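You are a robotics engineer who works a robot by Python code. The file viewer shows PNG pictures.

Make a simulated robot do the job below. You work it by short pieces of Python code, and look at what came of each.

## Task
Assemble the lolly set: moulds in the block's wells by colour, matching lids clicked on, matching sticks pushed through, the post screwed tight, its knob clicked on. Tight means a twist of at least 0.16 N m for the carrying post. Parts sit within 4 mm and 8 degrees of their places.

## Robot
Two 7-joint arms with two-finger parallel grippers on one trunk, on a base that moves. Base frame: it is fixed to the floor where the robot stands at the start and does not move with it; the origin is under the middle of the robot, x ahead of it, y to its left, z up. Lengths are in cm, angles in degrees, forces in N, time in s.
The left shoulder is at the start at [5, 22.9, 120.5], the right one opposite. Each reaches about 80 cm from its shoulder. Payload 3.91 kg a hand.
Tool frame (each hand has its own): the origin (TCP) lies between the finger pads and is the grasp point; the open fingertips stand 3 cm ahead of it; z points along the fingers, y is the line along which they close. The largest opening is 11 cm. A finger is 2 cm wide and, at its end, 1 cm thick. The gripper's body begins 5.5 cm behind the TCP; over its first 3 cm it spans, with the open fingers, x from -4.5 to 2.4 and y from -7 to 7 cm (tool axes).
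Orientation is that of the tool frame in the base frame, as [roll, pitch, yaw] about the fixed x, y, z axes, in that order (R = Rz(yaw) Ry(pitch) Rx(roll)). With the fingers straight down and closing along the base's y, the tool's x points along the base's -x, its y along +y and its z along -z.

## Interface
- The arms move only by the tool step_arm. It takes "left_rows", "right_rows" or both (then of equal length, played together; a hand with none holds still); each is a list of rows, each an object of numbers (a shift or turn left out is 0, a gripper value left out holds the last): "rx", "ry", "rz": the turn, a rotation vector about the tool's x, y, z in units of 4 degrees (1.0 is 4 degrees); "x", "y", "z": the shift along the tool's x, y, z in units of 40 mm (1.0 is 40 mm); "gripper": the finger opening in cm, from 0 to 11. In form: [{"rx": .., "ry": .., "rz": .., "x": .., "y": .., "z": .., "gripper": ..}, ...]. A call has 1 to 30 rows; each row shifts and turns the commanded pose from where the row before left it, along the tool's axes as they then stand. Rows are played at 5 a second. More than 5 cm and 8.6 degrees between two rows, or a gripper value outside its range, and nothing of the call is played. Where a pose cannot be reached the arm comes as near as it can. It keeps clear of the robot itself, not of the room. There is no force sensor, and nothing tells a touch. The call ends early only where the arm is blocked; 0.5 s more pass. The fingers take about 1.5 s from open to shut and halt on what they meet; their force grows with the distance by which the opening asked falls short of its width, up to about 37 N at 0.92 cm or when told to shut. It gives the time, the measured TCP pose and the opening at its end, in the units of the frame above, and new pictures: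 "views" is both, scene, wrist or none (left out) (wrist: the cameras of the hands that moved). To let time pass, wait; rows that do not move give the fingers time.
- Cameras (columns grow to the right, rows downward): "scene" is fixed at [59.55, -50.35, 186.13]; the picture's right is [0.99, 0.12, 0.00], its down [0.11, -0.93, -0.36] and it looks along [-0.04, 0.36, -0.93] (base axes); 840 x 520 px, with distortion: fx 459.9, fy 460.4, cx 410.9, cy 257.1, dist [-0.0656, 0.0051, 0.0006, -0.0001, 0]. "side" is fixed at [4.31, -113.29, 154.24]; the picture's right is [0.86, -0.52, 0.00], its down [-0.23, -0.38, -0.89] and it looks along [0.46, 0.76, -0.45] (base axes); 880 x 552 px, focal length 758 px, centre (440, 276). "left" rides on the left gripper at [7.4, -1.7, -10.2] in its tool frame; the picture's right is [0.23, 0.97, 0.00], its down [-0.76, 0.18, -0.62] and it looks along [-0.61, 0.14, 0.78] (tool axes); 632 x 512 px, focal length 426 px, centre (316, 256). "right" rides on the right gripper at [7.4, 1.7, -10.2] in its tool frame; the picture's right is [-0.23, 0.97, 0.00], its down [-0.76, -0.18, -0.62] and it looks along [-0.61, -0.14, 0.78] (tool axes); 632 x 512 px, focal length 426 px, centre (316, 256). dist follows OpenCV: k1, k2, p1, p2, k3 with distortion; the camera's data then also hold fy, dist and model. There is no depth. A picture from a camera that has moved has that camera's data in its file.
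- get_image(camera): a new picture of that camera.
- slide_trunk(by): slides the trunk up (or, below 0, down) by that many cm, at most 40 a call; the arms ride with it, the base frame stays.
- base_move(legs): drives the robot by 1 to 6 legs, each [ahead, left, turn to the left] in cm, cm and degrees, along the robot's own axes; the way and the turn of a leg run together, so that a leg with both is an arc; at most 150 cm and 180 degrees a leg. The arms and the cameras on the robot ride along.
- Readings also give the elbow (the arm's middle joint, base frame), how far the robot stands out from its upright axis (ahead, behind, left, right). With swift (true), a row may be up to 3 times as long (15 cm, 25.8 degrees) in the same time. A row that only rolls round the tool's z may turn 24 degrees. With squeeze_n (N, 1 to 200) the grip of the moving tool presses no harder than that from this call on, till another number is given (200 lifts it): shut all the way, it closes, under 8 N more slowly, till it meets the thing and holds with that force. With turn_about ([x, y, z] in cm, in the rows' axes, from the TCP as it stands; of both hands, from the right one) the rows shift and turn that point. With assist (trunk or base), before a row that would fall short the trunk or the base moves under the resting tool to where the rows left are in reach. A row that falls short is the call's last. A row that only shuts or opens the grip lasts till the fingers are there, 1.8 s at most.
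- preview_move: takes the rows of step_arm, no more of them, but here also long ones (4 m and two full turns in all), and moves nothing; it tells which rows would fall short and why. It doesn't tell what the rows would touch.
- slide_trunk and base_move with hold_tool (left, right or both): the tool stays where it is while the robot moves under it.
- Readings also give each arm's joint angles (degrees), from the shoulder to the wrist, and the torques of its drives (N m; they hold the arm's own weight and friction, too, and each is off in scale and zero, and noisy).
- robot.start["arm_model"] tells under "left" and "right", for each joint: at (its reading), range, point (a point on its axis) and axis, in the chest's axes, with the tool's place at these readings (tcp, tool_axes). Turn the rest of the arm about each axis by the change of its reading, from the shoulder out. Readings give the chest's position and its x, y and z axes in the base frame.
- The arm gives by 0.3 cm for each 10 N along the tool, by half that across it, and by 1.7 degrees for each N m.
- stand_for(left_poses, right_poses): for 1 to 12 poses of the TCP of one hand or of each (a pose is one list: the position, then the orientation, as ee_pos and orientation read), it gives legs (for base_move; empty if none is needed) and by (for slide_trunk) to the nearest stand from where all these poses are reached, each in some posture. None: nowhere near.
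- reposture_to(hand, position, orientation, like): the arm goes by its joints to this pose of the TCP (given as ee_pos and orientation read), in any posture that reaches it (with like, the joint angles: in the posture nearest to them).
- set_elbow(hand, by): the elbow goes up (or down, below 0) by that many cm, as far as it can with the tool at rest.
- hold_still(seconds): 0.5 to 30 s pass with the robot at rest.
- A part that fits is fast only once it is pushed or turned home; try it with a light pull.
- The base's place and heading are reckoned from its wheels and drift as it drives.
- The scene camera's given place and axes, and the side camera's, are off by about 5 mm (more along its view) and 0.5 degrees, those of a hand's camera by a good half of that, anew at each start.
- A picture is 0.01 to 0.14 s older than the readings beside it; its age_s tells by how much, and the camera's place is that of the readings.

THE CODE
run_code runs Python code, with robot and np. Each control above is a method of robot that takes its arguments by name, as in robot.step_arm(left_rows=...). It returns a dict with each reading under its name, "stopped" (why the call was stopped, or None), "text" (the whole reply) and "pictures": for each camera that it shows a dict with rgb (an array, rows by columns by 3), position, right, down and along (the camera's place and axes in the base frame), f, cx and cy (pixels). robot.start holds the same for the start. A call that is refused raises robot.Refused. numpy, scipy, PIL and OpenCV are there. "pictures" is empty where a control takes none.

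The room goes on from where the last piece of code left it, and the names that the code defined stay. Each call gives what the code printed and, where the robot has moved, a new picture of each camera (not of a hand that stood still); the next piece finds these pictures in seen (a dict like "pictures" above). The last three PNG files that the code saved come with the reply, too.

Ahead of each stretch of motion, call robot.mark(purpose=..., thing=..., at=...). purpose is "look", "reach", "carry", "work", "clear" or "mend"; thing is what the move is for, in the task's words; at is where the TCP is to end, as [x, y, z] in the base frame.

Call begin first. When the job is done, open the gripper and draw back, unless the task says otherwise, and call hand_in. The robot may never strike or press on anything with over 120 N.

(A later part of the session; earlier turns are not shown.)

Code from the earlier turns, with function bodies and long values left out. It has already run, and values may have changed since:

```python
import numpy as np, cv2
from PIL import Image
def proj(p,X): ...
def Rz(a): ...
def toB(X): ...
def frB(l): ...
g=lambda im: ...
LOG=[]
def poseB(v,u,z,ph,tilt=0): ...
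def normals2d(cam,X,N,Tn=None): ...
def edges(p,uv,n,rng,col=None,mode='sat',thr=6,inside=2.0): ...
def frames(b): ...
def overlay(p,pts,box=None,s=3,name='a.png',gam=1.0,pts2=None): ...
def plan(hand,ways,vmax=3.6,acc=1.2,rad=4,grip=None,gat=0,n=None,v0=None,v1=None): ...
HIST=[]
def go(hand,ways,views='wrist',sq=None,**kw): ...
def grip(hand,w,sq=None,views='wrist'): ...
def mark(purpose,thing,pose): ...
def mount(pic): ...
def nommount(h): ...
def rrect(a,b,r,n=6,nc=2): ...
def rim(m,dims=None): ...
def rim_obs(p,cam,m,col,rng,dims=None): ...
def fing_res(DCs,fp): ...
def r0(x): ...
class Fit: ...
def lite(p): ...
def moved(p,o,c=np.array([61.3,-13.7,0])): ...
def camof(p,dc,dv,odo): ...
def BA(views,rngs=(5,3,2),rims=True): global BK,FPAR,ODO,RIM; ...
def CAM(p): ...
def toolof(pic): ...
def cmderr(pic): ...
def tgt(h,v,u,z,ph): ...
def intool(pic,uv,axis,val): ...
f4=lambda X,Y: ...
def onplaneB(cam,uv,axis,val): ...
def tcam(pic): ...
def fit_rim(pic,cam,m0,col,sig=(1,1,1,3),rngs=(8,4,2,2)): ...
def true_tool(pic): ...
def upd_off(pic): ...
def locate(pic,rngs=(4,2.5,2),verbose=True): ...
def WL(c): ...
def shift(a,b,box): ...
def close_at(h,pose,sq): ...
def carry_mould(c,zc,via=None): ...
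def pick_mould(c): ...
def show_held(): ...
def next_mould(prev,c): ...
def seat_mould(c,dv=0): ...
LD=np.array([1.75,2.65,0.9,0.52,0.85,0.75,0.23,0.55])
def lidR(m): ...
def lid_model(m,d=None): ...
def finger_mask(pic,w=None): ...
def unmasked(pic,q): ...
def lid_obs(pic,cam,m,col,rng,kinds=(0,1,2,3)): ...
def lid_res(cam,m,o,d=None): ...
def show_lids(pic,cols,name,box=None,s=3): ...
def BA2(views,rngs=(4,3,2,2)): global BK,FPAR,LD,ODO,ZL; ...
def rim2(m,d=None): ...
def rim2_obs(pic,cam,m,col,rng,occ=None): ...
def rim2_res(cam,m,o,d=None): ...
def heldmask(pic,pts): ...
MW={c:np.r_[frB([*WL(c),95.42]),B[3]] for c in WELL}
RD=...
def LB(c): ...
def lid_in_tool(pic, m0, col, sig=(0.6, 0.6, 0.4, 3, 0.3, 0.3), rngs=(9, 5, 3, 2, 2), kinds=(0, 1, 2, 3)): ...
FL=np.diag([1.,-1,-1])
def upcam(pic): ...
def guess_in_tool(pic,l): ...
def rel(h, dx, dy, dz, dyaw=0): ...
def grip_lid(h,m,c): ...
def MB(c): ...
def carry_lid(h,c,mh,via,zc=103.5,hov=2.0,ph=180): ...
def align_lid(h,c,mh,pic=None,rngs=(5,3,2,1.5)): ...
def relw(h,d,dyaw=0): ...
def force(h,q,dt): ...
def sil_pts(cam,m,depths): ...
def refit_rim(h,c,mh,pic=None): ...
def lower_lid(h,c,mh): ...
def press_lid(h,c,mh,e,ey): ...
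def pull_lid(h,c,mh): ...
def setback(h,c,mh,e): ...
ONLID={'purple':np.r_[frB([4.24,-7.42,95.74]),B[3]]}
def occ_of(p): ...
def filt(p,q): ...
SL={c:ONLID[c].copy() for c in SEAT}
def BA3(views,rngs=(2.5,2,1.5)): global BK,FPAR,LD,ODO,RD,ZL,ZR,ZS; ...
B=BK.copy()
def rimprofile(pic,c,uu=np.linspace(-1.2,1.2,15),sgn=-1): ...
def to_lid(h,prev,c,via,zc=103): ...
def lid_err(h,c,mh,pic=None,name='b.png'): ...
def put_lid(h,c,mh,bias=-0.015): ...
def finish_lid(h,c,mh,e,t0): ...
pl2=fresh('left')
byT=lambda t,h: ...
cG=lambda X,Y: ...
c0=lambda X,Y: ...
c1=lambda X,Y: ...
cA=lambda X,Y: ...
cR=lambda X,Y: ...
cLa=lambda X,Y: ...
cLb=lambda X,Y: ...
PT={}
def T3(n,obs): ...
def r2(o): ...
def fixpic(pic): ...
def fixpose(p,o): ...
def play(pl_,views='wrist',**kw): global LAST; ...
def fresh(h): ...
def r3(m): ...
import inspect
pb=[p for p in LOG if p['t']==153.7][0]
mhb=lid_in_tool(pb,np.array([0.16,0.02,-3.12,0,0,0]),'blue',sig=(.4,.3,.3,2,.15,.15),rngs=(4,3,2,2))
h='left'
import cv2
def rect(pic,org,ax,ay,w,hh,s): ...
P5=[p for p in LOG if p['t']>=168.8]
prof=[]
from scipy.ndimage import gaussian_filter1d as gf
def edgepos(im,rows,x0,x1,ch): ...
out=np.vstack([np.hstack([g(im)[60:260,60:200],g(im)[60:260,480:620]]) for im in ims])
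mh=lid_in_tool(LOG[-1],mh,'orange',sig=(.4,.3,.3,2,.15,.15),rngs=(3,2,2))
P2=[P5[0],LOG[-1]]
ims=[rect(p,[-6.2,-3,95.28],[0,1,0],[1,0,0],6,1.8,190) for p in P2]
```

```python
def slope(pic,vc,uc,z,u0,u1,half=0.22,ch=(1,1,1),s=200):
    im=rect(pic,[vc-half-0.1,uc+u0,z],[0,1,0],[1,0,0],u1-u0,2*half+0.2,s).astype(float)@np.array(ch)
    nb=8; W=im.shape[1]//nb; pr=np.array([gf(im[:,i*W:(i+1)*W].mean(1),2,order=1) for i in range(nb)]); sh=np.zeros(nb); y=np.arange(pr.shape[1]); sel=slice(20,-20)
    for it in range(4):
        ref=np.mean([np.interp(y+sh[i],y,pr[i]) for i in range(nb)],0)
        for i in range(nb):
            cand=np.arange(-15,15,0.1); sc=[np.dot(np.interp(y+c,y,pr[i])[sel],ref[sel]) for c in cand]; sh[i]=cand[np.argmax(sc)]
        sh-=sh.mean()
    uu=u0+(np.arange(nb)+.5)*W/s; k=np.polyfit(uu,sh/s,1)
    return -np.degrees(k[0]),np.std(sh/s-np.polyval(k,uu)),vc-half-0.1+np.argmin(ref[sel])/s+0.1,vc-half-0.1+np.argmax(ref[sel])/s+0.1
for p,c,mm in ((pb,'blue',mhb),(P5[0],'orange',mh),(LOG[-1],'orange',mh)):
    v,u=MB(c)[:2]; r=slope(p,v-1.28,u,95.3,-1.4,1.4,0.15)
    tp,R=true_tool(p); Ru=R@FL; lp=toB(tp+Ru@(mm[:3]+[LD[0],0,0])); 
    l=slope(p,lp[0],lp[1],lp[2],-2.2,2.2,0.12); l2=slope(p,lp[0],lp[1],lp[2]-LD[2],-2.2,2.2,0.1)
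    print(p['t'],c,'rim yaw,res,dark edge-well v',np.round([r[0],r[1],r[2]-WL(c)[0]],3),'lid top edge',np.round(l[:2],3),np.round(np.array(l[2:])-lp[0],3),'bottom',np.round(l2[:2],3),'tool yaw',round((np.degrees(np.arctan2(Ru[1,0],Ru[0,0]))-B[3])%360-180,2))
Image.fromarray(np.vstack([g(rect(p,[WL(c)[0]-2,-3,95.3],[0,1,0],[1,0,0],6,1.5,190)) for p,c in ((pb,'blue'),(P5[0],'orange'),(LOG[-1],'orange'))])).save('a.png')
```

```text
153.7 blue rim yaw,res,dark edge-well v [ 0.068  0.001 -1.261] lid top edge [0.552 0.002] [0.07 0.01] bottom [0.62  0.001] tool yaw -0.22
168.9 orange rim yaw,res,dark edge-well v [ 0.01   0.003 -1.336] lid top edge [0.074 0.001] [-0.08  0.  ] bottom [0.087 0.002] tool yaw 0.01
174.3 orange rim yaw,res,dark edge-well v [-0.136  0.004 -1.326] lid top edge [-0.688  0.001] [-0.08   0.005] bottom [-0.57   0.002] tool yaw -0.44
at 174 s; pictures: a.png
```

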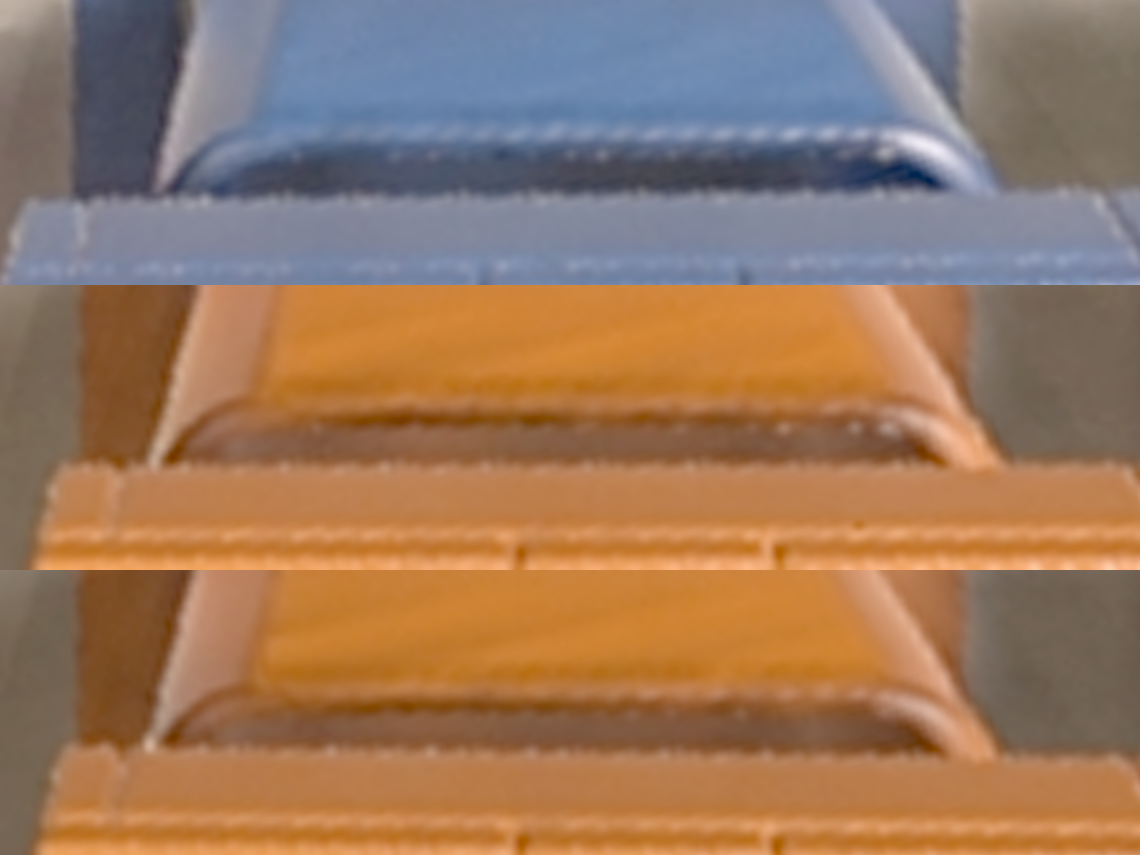

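```python
for p in LOG:
    if p['t']>=153 and 'dv' in p:
        pp,R=true_tool(p); Ru=R@FL; Rc=p['cmd'][1]@FL; Rm=p['meas'][1]@FL
        print(p['t'],'up true',((Ru[:,2]@Rz(B[3]))*57.3)[:2].round(2),'meas',((Rm[:,2]@Rz(B[3]))*57.3)[:2].round(2),'cmd',((Rc[:,2]@Rz(B[3]))*57.3)[:2].round(2),'pos',toB(pp).round(3),'off',((pp-p['cmd'][0])@Rz(B[3])).round(2))
for hh in HIST[-7:]: print(hh[0],hh[1] if np.isscalar(hh[1]) else '',np.round(hh[6],2))
```

```text
153.7 up true [-0.29  0.05] meas [-0.4  0. ] cmd [0. 0.] pos [  4.333  -0.027 101.499] off [ 0.13 -0.15  0.33]
154.7 up true [-0.39  0.06] meas [-0.3  0. ] cmd [0. 0.] pos [ 4.363  0.111 99.669] off [ 0.14 -0.08  0.24]
155.8 up true [-0.26  0.01] meas [-0.3  0. ] cmd [0. 0.] pos [ 4.394  0.023 99.077] off [ 0.19 -0.13  0.2 ]
156.8 up true [-0.47  0.05] meas [-0.4  0.1] cmd [0. 0.] pos [ 4.321  0.022 98.705] off [ 0.11 -0.13  1.13]
158.4 up true [-0.35  0.01] meas [-0.2  0. ] cmd [0. 0.] pos [  4.326   0.044 100.728] off [ 0.12 -0.11  0.22]
159.8 up true [-0.18 -0.02] meas [-0.2  0. ] cmd [0. 0.] pos [ 4.399 -0.036 98.729] off [ 0.18 -0.17  0.17]
168.9 up true [-0.1   0.28] meas [-0.   0.3] cmd [0. 0.] pos [ -4.338   0.154 101.552] off [ 0.04 -0.    0.39]
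170.1 up true [-0.07  0.19] meas [-0.   0.3] cmd [0. 0.] pos [-4.22   0.078 99.61 ] off [0.1  0.02 0.19]
171.0 up true [0.16 0.23] meas [0.2 0.3] cmd [0. 0.] pos [-4.209  0.043 99.548] off [0.15 0.   0.57]
171.8 up true [0.04 0.2 ] meas [0.  0.1] cmd [0. 0.] pos [-4.281 -0.    99.914] off [ 0.15 -0.04  0.24]
172.8 up true [-0.41  0.19] meas [-0.4  0.1] cmd [0. 0.] pos [-4.296 -0.059 99.58 ] off [ 0.14 -0.12  0.65]
174.3 up true [-0.09 -0.12] meas [-0.  -0.2] cmd [0. 0.] pos [ -4.264   0.107 101.427] off [ 0.13 -0.    0.1 ]
left 164.7 [14.84 -0.48  4.57 -1.67  0.12  0.17  0.  ]
left 168.9 [ 9.98 -1.08  5.03 -1.58  0.01  0.18  0.  ]
left 170.1 [10.89 -1.88  5.28 -1.79  0.02  0.13 -0.09]
left 171.0 [ 7.35 -1.42  2.51 -2.06 -0.38  0.27 -0.08]
left 171.8 [11.22 -1.87  5.25 -1.24  0.12  0.03  0.02]
left 172.8 [ 6.46 -1.6   2.35 -1.15  0.23  0.45  0.  ]
left 174.3 [11.09 -1.42  5.36 -1.78  0.15  0.01 -0.03]
at 174 s; pictures: none, as the robot has not moved
```

```python
MW['orange'][:2]=frB([-4.243,0.008,95.28])[:2]; MW['orange'][3]=B[3]-0.05
mh=np.array([-0.012,-0.005,-3.135,-0.06,0,0])
e,ey=lid_err(h,'orange',mh,name=None)
d=np.array([e[0],e[1]+0.01,0])
mark('mend','orange lid',relw(h,[0,0,e[2]+0.2]))
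go(h,[relw(h,d+[0,0,-0.6],0.5),relw(h,d+[0,0,e[2]+0.22],0.5)],vmax=0.6,acc=0.3,rad=0.3,v1=0.1)
e,ey=lid_err(h,'orange',mh)
```

```text
dv [-0.088 -0.055  0.17  -0.012  0.081 -0.092] frames 57 0.35 {}
tool [ -4.264   0.107 101.427] off [ 0.133 -0.003  0.101] TO GO [ 0.003 -0.113 -1.978] yaw 0.45
left t 175.6 at [-4.48 -0.14 99.57] err [-0.09 -0.15  0.  ] [ 0.1 -0.1  0. ] w 1.69 q [104.3, 40.7, -109.3, 123.7, 93.7, -76.1, 103.0] chest z 120.29
dv [-0.021  0.097 -0.017  0.024  0.1   -0.152] frames 61 0.34 {}
tool [-4.382 -0.181 99.682] off [ 0.012 -0.188  0.114] TO GO [ 0.126  0.167 -0.233] yaw -0.01
at 176 s; pictures: scene, left, side, b.png
```

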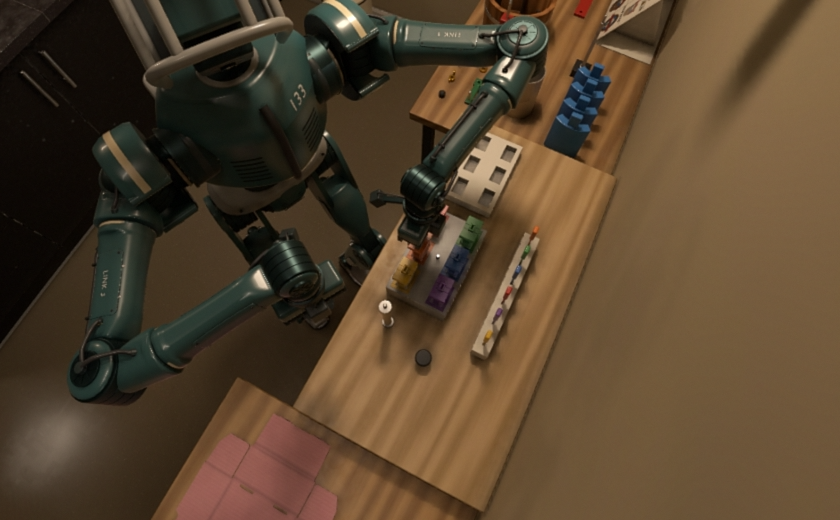

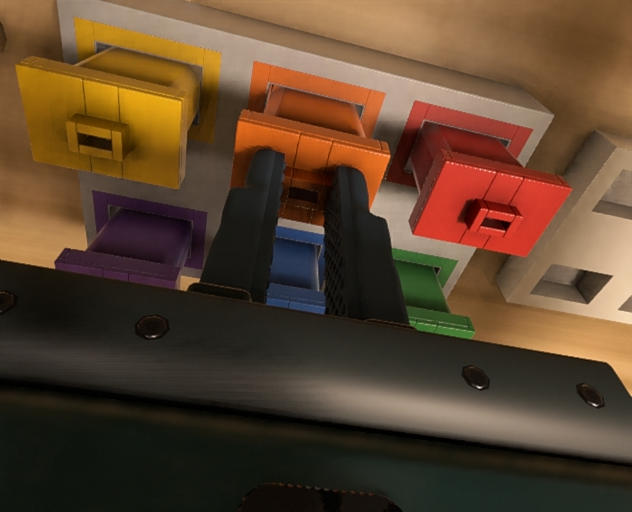

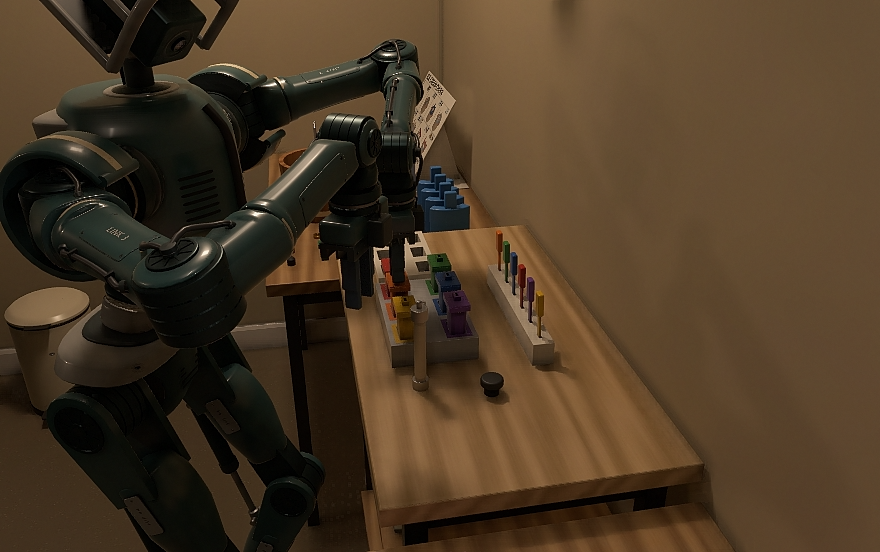

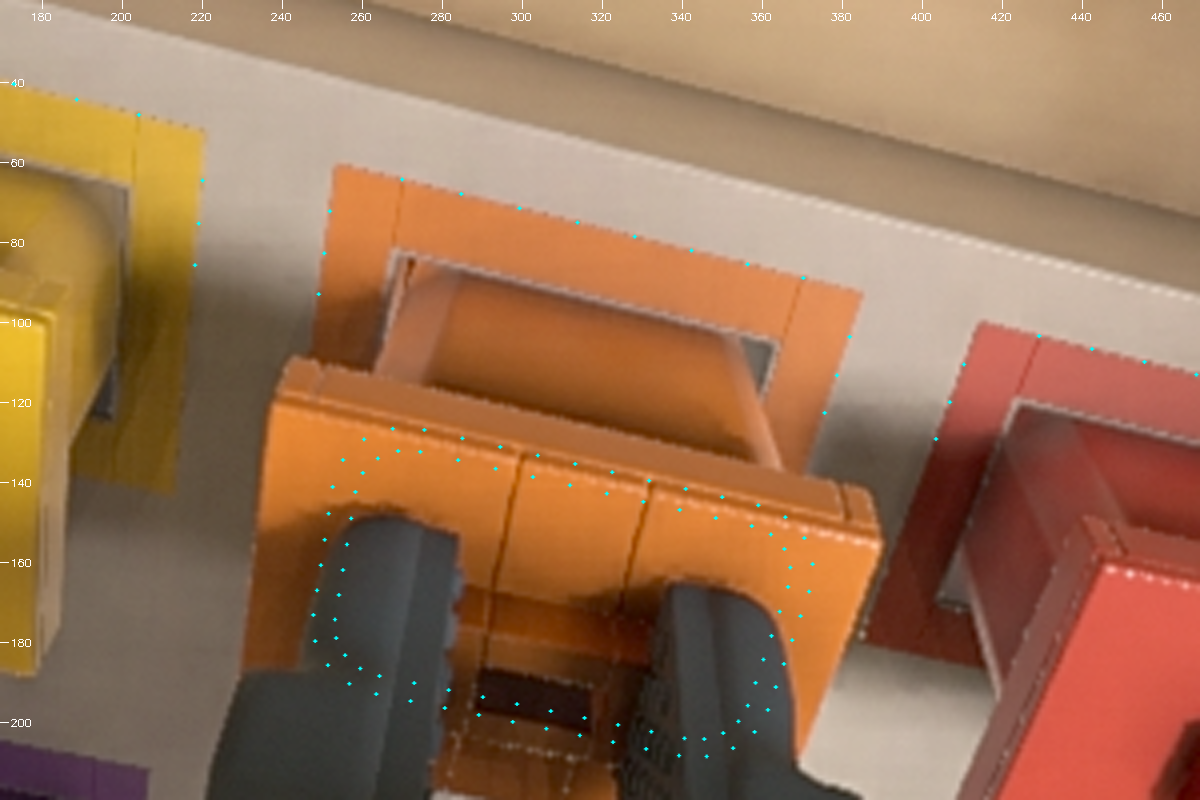

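```python
d=np.array([e[0],e[1],0])*0.75
go(h,[relw(h,d+[0,0,0.03])],vmax=0.1,acc=0.3,v0=0.08,v1=0.08)
e,ey=lid_err(h,'orange',mh,name=None)
```

```text
left t 176.3 at [-4.4   0.01 99.59] err [-0.1  -0.12 -0.01] [ 0.1 -0.   0. ] w 1.69 q [104.3, 41.2, -109.3, 123.8, 93.7, -76.1, 102.6] chest z 120.29
dv [ 0.033  0.009  0.083 -0.01   0.07  -0.07 ] frames 62 0.32 {}
tool [-4.254  0.032 99.691] off [ 0.046 -0.1    0.093] TO GO [-0.004 -0.044 -0.242] yaw 0.0
at 176 s; pictures: scene, side
```

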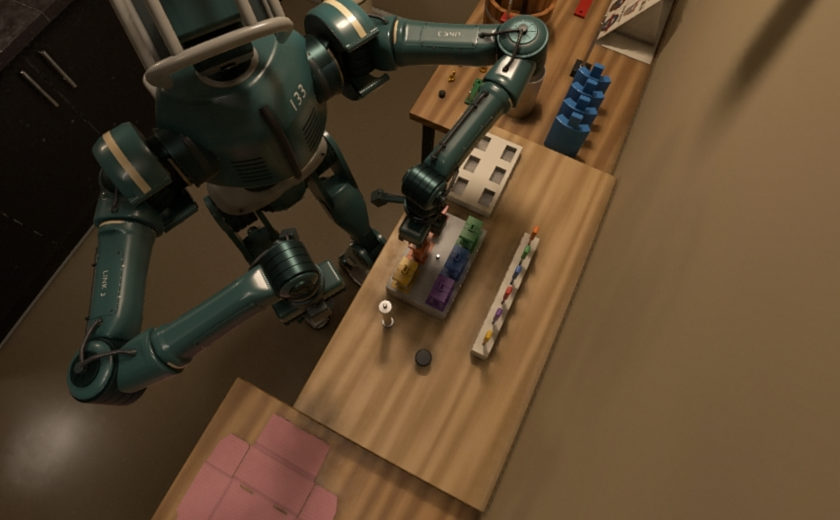

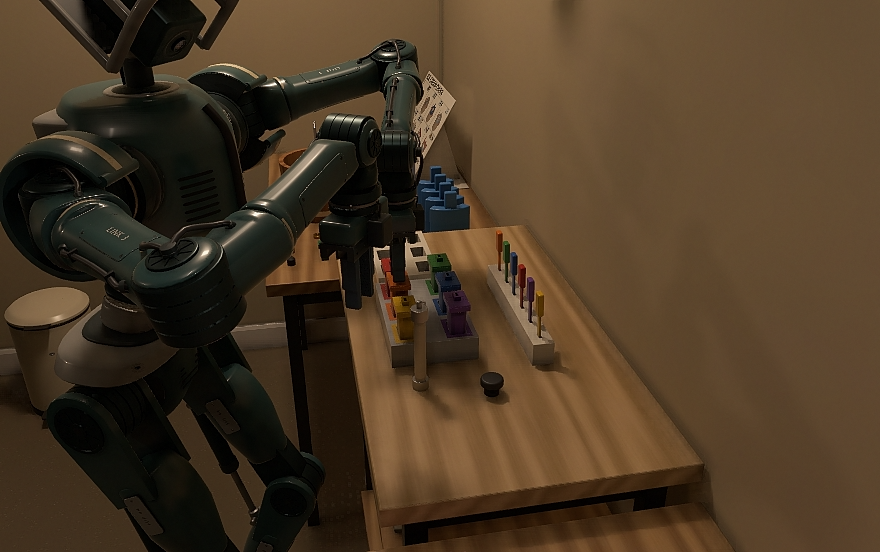

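```python
t0=HIST[-1][6]; d=np.array([-0.015,-0.03,0])
mark('carry','orange lid',relw(h,[0,0,e[2]-0.3]))
go(h,[relw(h,d+[0,0,-0.08]),relw(h,d+[0,0,e[2]-0.27])],vmax=0.2,acc=0.3,v0=0.12,v1=0.12,rad=0.04)
e,ey=lid_err(h,'orange',mh); print('force',force(h,HIST[-1][7],np.array(HIST[-1][6])-t0))
assert e[2]>0.08,'rests on the rim'
e,ey=finish_lid(h,'orange',mh,e,t0)
```

```text
left t 177.3 at [-4.4   0.04 99.04] err [-0.08 -0.06 -0.05] [ 0.1 -0.   0. ] w 1.69 q [103.7, 41.0, -109.7, 123.7, 92.9, -75.7, 102.8] chest z 120.29
dv [-0.066 -0.063  0.113 -0.001  0.095 -0.159] frames 56 0.32 {}
tool [-4.257  0.025 99.184] off [ 0.057 -0.078  0.098] TO GO [-0.001 -0.038  0.265] yaw -0.03
force [-1.568  1.911  2.833]
left t 178.6 at [-4.32  0.07 98.79] err [-0.01 -0.03  1.08] [ 0.1 -0.5  0. ] w 1.69 q [104.7, 40.6, -111.2, 123.6, 92.7, -74.4, 102.8] chest z 120.15
force [-3.823  3.061 27.585]
dv [-0.145  0.033  0.048  0.011  0.111 -0.131] frames 62 0.29 {}
tool [-4.225 -0.039 98.79 ] off [ 0.09  -0.141  1.079] TO GO [-0.068  0.042  0.659] yaw 0.06
left t 180.3 at [ -4.34   0.12 100.66] err [-0.03  0.02  0.07] [0.2 0.  0.1] w 1.69 q [106.6, 41.2, -109.2, 123.7, 96.0, -76.7, 101.9] chest z 119.97
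dv [ 0.024  0.013  0.115 -0.007  0.063 -0.096] frames 53 0.29 {}
tool [ -4.174   0.054 100.677] off [ 0.141 -0.049  0.087] TO GO [-0.089 -0.064 -1.228] yaw -0.02
at 180 s; pictures: scene, left, side, b.png, a.png
```

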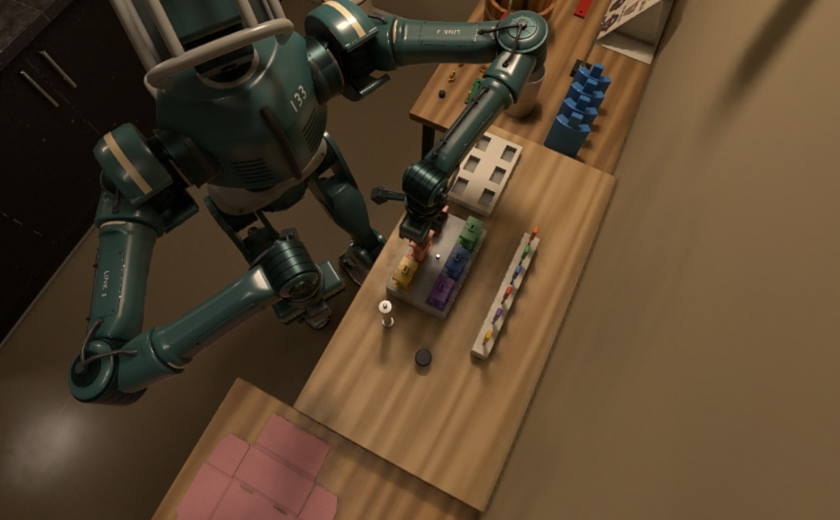

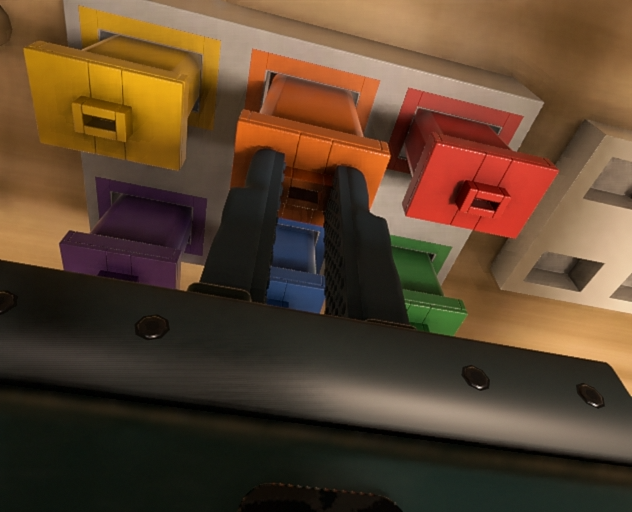

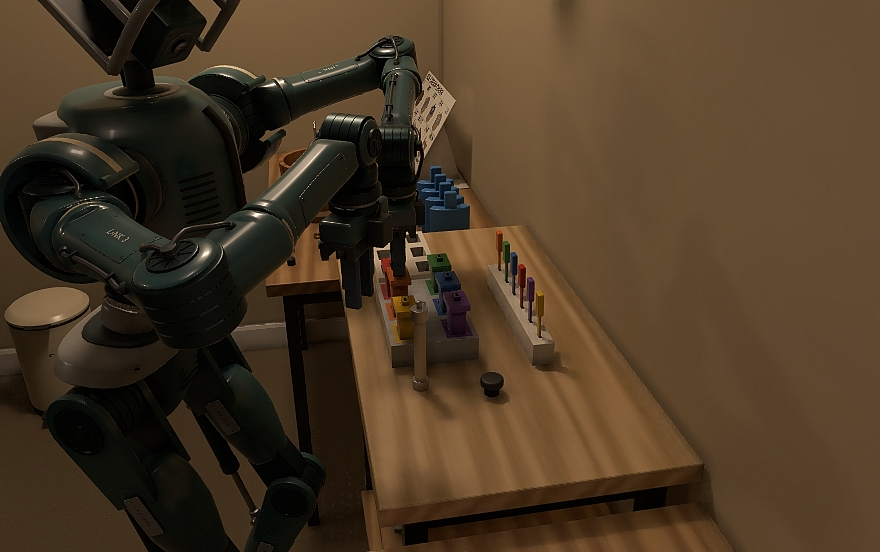

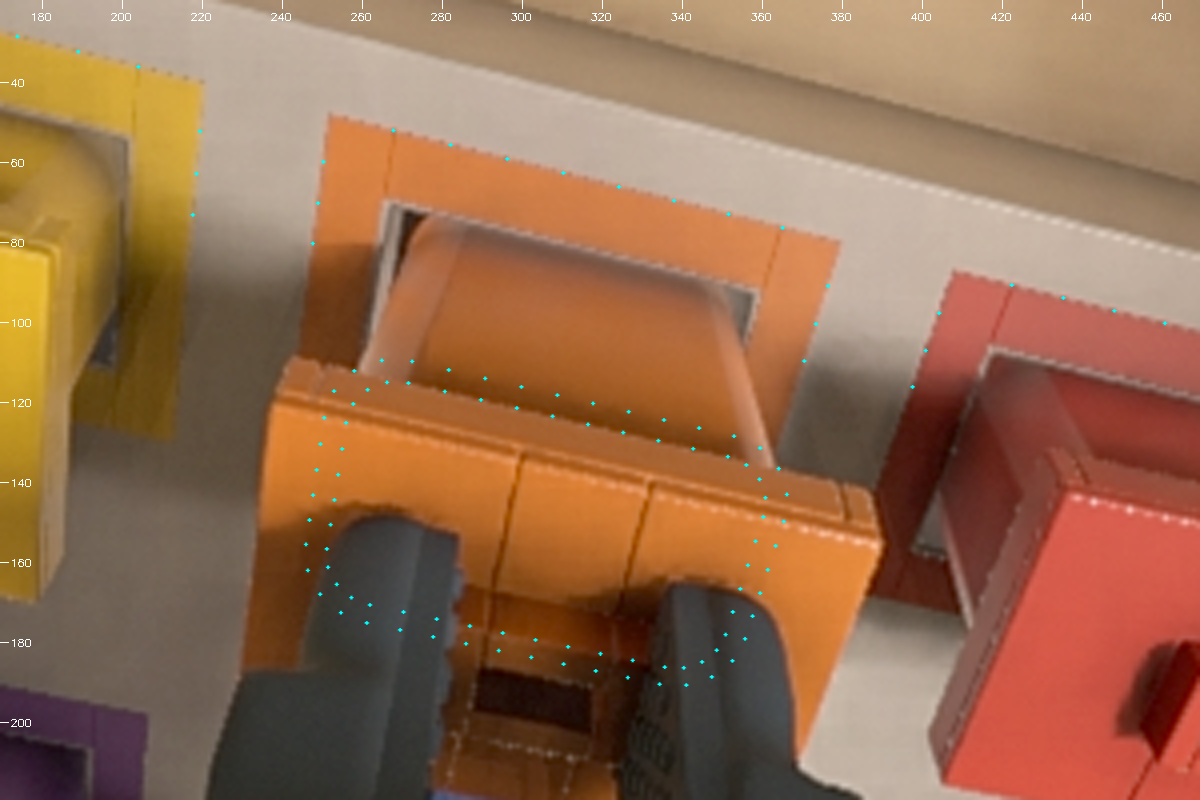

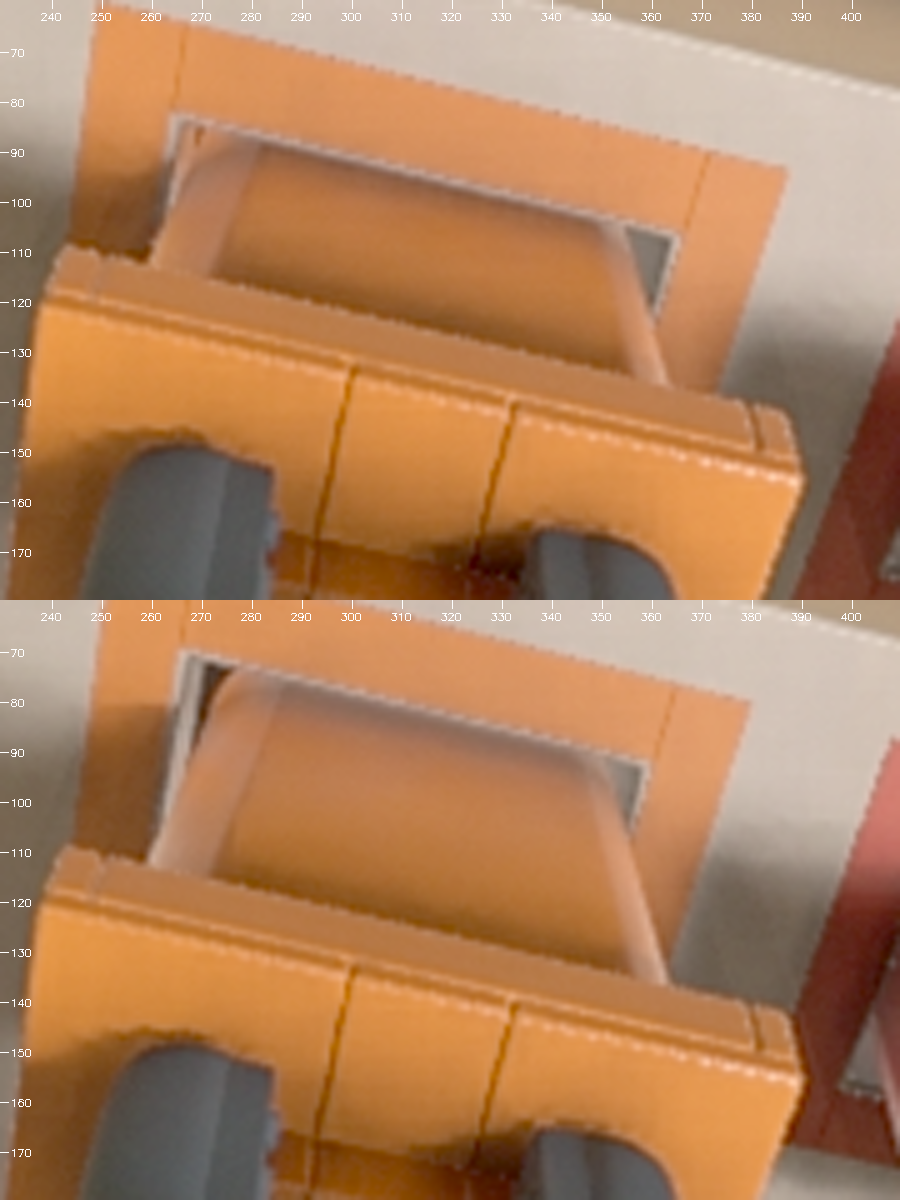

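```python
setback('left','orange',mh,e)
print(ONLID)
for c in ONLID: print(c,toB(ONLID[c][:3]))
print(SL if len(str(SL))<1500 else type(SL)); print(PT if len(str(PT))<1500 else type(PT))
```

```text
left t 181.4 at [-4.42 -0.06 98.61] err [-0.09 -0.13 -0.03] [0.2 0.  0.1] w 1.69 q [104.2, 40.6, -110.5, 123.5, 93.0, -75.1, 102.7] chest z 119.98
dv [ 0.077  0.103 -0.041  0.039  0.044 -0.163] frames 60 0.3 {}
tool [-4.211 -0.029 98.836] off [ 0.121 -0.095  0.195] TO GO [-0.047  0.019  0.614] yaw 0.01
{'purple': array([ 62.651, -21.842,  95.74 , -20.007]), 'red': array([ 59.754,  -4.986,  95.74 , -19.638]), 'green': array([ 67.718,  -7.736,  95.66 , -19.977]), 'yellow': array([ 54.729, -18.943,  95.74 , -19.94 ]), 'blue': array([ 65.156, -14.894,  95.74 , -19.649]), 'orange': array([ 57.248, -11.99 ,  95.74 , -20.035])}
purple [ 4.253 -7.418 95.74 ]
red [-4.239  7.427 95.74 ]
green [ 4.185  7.57  95.66 ]
yellow [-4.182 -7.407 95.74 ]
blue [ 4.228 -0.033 95.74 ]
orange [-4.196 -0.011 95.74 ]
{'purple': array([ 62.604, -21.794,  95.66 , -19.834]), 'red': array([ 59.754,  -4.986,  95.66 , -19.638])}
{'nr': array([ 70.31 , -32.592,  90.098]), 'nl': array([80.598, -4.57 , 90.02 ]), 'fl': array([83.862, -5.74 , 90.105]), 'tip': array([ 51.99 , -28.307, 101.171]), 'ptop': array([ 51.975, -28.345,  99.984]), 'knob': array([ 60.54 , -35.219,  88.713]), 'pf': array([ 59.519, -24.004,  90.262])}
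at 181 s; pictures: scene, left, side, b.png
```

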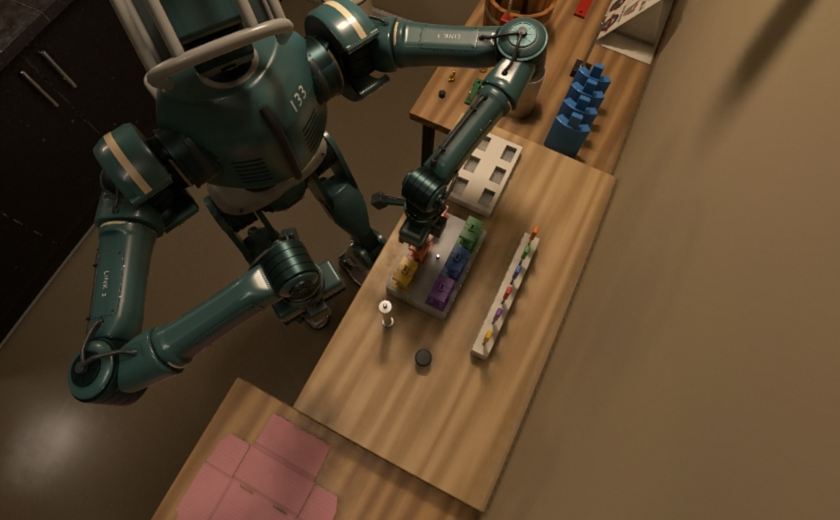

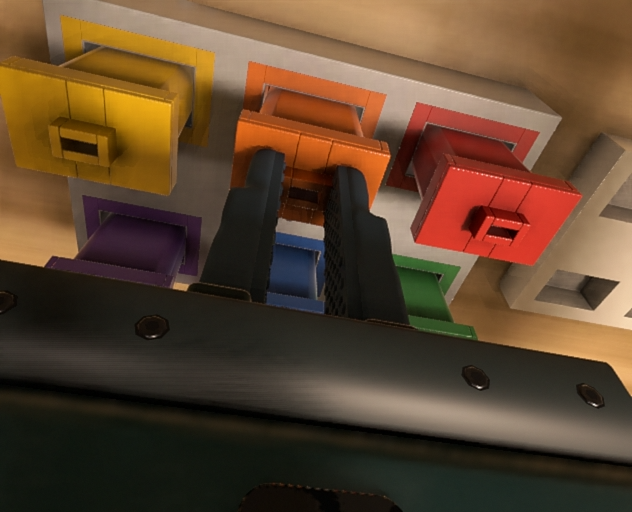

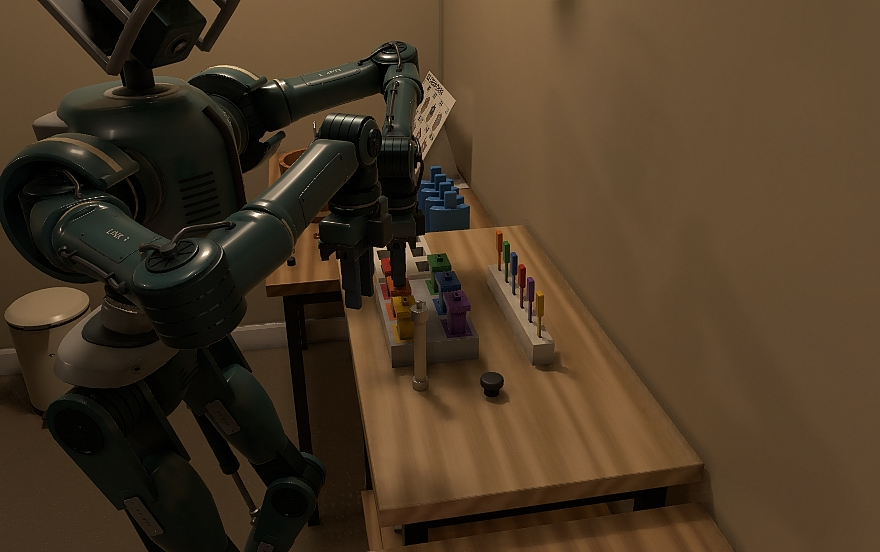

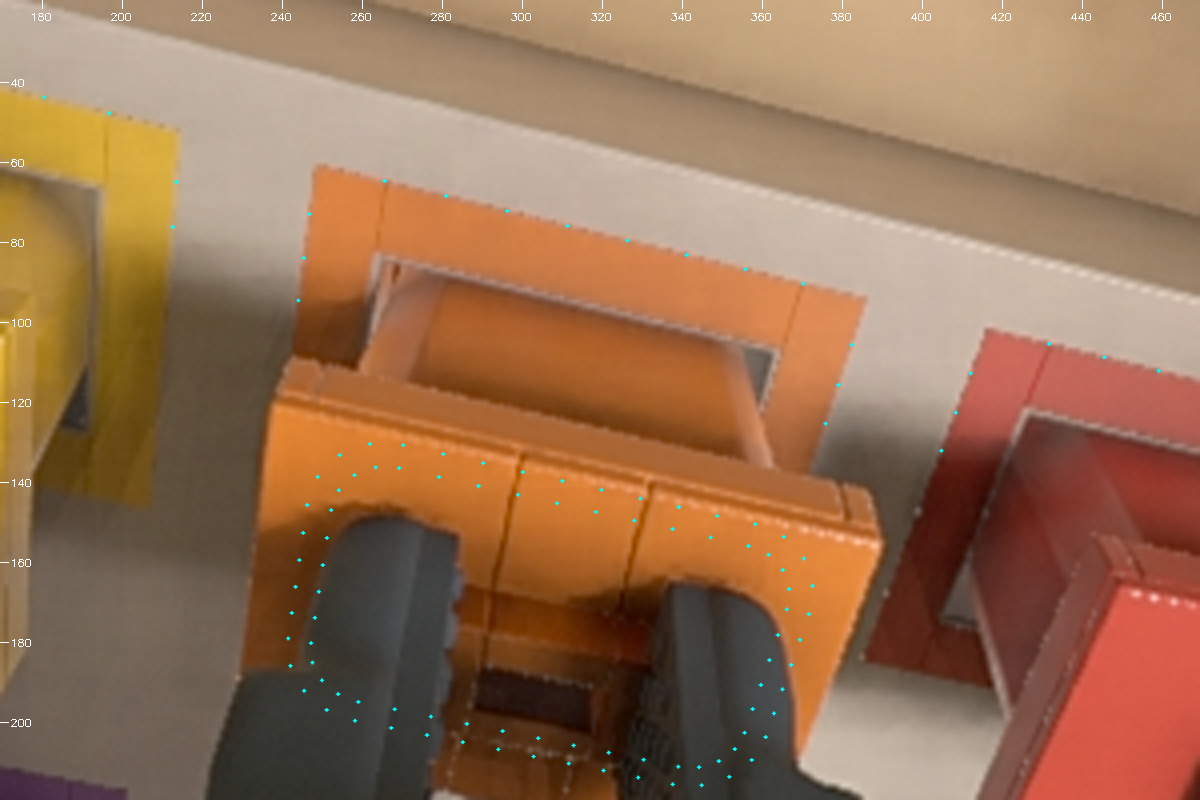

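```python
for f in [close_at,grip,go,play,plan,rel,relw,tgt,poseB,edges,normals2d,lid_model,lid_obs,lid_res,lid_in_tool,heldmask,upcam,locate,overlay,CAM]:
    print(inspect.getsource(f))
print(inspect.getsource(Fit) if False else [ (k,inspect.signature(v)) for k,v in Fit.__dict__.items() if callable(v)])
Image.fromarray(g(pl2['rgb'])).resize((1264,1024),Image.BICUBIC).save('a.png')
```

```text
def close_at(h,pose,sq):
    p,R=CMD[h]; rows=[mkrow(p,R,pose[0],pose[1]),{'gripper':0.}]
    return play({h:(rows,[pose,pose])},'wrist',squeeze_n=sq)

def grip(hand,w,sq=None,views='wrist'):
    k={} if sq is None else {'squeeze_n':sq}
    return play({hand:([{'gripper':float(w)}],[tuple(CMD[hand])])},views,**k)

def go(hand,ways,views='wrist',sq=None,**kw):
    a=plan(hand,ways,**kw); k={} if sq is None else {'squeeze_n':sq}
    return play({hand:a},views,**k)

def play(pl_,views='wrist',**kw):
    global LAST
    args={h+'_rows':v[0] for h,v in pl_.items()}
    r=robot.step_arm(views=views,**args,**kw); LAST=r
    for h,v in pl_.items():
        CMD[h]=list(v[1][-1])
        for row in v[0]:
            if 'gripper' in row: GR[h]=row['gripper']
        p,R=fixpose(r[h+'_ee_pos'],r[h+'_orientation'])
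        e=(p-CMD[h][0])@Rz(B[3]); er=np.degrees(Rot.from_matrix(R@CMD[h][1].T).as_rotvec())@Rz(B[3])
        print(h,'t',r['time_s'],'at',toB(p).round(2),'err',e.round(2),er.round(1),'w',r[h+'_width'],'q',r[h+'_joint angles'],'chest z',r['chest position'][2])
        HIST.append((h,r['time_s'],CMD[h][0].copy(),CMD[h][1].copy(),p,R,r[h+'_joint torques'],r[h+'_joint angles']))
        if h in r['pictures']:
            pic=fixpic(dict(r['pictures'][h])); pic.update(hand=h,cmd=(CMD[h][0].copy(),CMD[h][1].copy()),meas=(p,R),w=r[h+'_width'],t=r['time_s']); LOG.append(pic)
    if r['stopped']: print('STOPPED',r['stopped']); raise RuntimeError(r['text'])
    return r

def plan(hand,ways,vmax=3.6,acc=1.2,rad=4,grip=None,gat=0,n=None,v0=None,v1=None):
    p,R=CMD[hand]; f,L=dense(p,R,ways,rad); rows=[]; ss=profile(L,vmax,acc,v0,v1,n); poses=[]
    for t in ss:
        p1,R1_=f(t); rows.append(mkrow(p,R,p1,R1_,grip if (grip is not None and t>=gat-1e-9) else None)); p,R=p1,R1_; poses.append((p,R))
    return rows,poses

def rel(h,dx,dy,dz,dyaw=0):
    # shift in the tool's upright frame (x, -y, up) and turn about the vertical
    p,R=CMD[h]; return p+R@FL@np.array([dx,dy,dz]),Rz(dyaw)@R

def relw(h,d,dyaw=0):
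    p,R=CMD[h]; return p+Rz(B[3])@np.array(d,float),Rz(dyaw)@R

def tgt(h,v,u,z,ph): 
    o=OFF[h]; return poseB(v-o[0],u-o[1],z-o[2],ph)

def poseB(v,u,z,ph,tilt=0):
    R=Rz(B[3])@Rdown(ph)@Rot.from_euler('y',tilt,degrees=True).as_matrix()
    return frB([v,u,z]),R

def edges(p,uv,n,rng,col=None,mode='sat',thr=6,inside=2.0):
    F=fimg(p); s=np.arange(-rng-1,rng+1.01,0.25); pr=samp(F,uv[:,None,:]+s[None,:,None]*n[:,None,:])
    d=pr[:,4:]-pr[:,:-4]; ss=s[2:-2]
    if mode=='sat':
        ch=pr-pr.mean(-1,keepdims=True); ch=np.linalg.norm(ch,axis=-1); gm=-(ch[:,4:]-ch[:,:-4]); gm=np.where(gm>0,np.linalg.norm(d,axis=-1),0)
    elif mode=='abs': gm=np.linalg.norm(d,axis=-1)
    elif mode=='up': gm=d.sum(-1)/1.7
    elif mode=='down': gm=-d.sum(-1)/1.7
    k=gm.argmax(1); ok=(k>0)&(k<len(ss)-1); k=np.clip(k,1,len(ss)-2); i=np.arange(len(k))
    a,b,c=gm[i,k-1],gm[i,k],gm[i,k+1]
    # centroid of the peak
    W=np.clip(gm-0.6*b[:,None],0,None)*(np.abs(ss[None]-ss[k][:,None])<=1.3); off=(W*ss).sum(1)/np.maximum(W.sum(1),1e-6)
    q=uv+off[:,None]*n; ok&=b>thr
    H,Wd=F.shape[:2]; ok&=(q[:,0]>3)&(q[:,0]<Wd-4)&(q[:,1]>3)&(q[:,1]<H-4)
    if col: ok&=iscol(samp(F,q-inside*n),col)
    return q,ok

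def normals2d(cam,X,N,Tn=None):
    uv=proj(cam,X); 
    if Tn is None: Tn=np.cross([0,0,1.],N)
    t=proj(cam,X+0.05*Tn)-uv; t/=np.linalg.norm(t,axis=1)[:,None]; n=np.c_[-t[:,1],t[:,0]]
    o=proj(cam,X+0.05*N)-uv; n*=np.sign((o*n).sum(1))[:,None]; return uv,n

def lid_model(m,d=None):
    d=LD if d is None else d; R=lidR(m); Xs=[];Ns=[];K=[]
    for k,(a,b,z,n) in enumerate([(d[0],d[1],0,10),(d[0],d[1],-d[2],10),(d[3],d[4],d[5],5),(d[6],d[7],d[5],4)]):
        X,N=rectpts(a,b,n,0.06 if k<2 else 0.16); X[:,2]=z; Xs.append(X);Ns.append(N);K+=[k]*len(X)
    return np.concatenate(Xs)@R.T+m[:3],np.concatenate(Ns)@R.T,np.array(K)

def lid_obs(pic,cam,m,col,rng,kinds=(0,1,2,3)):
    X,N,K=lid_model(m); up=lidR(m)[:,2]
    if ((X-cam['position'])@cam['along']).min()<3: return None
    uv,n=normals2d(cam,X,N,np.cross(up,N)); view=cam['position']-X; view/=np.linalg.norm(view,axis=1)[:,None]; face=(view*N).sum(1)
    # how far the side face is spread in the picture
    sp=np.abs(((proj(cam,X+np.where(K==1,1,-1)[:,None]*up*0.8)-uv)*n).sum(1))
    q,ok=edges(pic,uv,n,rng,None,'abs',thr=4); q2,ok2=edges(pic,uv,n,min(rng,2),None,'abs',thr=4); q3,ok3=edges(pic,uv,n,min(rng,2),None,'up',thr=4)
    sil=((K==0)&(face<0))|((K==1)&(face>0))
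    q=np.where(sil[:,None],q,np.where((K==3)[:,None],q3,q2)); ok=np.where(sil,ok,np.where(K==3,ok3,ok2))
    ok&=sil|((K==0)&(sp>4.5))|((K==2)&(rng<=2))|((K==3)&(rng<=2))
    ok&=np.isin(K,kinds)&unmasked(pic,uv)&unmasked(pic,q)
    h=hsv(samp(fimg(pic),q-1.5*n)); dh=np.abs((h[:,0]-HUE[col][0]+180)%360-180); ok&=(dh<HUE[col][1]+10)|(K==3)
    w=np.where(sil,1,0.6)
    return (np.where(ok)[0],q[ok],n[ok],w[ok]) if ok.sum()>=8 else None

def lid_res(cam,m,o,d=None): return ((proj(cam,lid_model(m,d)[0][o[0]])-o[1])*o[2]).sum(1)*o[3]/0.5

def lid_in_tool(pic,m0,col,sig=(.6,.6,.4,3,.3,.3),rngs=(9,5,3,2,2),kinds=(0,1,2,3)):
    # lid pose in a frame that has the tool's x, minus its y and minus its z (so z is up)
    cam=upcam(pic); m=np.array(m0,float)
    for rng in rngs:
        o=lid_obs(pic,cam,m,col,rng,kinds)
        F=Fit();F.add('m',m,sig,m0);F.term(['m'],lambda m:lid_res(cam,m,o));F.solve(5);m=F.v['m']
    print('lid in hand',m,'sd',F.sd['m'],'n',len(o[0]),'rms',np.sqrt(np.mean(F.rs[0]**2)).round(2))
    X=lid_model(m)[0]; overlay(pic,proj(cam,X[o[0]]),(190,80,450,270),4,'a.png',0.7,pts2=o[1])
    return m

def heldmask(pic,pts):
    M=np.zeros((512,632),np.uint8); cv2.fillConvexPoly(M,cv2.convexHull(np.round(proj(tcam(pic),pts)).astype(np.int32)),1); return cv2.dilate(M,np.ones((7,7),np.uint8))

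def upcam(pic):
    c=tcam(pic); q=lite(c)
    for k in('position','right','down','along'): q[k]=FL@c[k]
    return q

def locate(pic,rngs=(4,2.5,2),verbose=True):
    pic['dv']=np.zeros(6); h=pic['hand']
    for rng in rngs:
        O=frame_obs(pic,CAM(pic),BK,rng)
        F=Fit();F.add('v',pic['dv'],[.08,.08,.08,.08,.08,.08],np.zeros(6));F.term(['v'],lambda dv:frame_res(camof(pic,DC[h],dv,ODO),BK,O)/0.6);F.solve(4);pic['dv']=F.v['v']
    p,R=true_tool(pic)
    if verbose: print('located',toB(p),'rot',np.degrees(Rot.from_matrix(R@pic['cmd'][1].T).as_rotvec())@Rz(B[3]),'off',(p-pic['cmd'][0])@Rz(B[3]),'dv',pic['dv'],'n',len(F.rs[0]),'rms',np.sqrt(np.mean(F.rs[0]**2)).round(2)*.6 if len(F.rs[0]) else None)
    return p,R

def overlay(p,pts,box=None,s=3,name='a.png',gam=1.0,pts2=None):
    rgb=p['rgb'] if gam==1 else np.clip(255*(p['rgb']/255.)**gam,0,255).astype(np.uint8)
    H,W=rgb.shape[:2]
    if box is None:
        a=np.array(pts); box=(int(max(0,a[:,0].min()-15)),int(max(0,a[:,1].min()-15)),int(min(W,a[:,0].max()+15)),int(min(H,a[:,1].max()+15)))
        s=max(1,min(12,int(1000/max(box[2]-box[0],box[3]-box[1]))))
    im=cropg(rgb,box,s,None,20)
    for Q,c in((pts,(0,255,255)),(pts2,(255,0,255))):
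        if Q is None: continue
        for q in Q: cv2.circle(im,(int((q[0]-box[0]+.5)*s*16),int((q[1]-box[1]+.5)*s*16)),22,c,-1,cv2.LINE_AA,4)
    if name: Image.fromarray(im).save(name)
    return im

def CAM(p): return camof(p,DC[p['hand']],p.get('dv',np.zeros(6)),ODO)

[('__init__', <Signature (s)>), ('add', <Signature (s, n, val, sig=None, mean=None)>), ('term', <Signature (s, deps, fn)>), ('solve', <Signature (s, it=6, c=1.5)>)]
at 181 s; pictures: a.png
```

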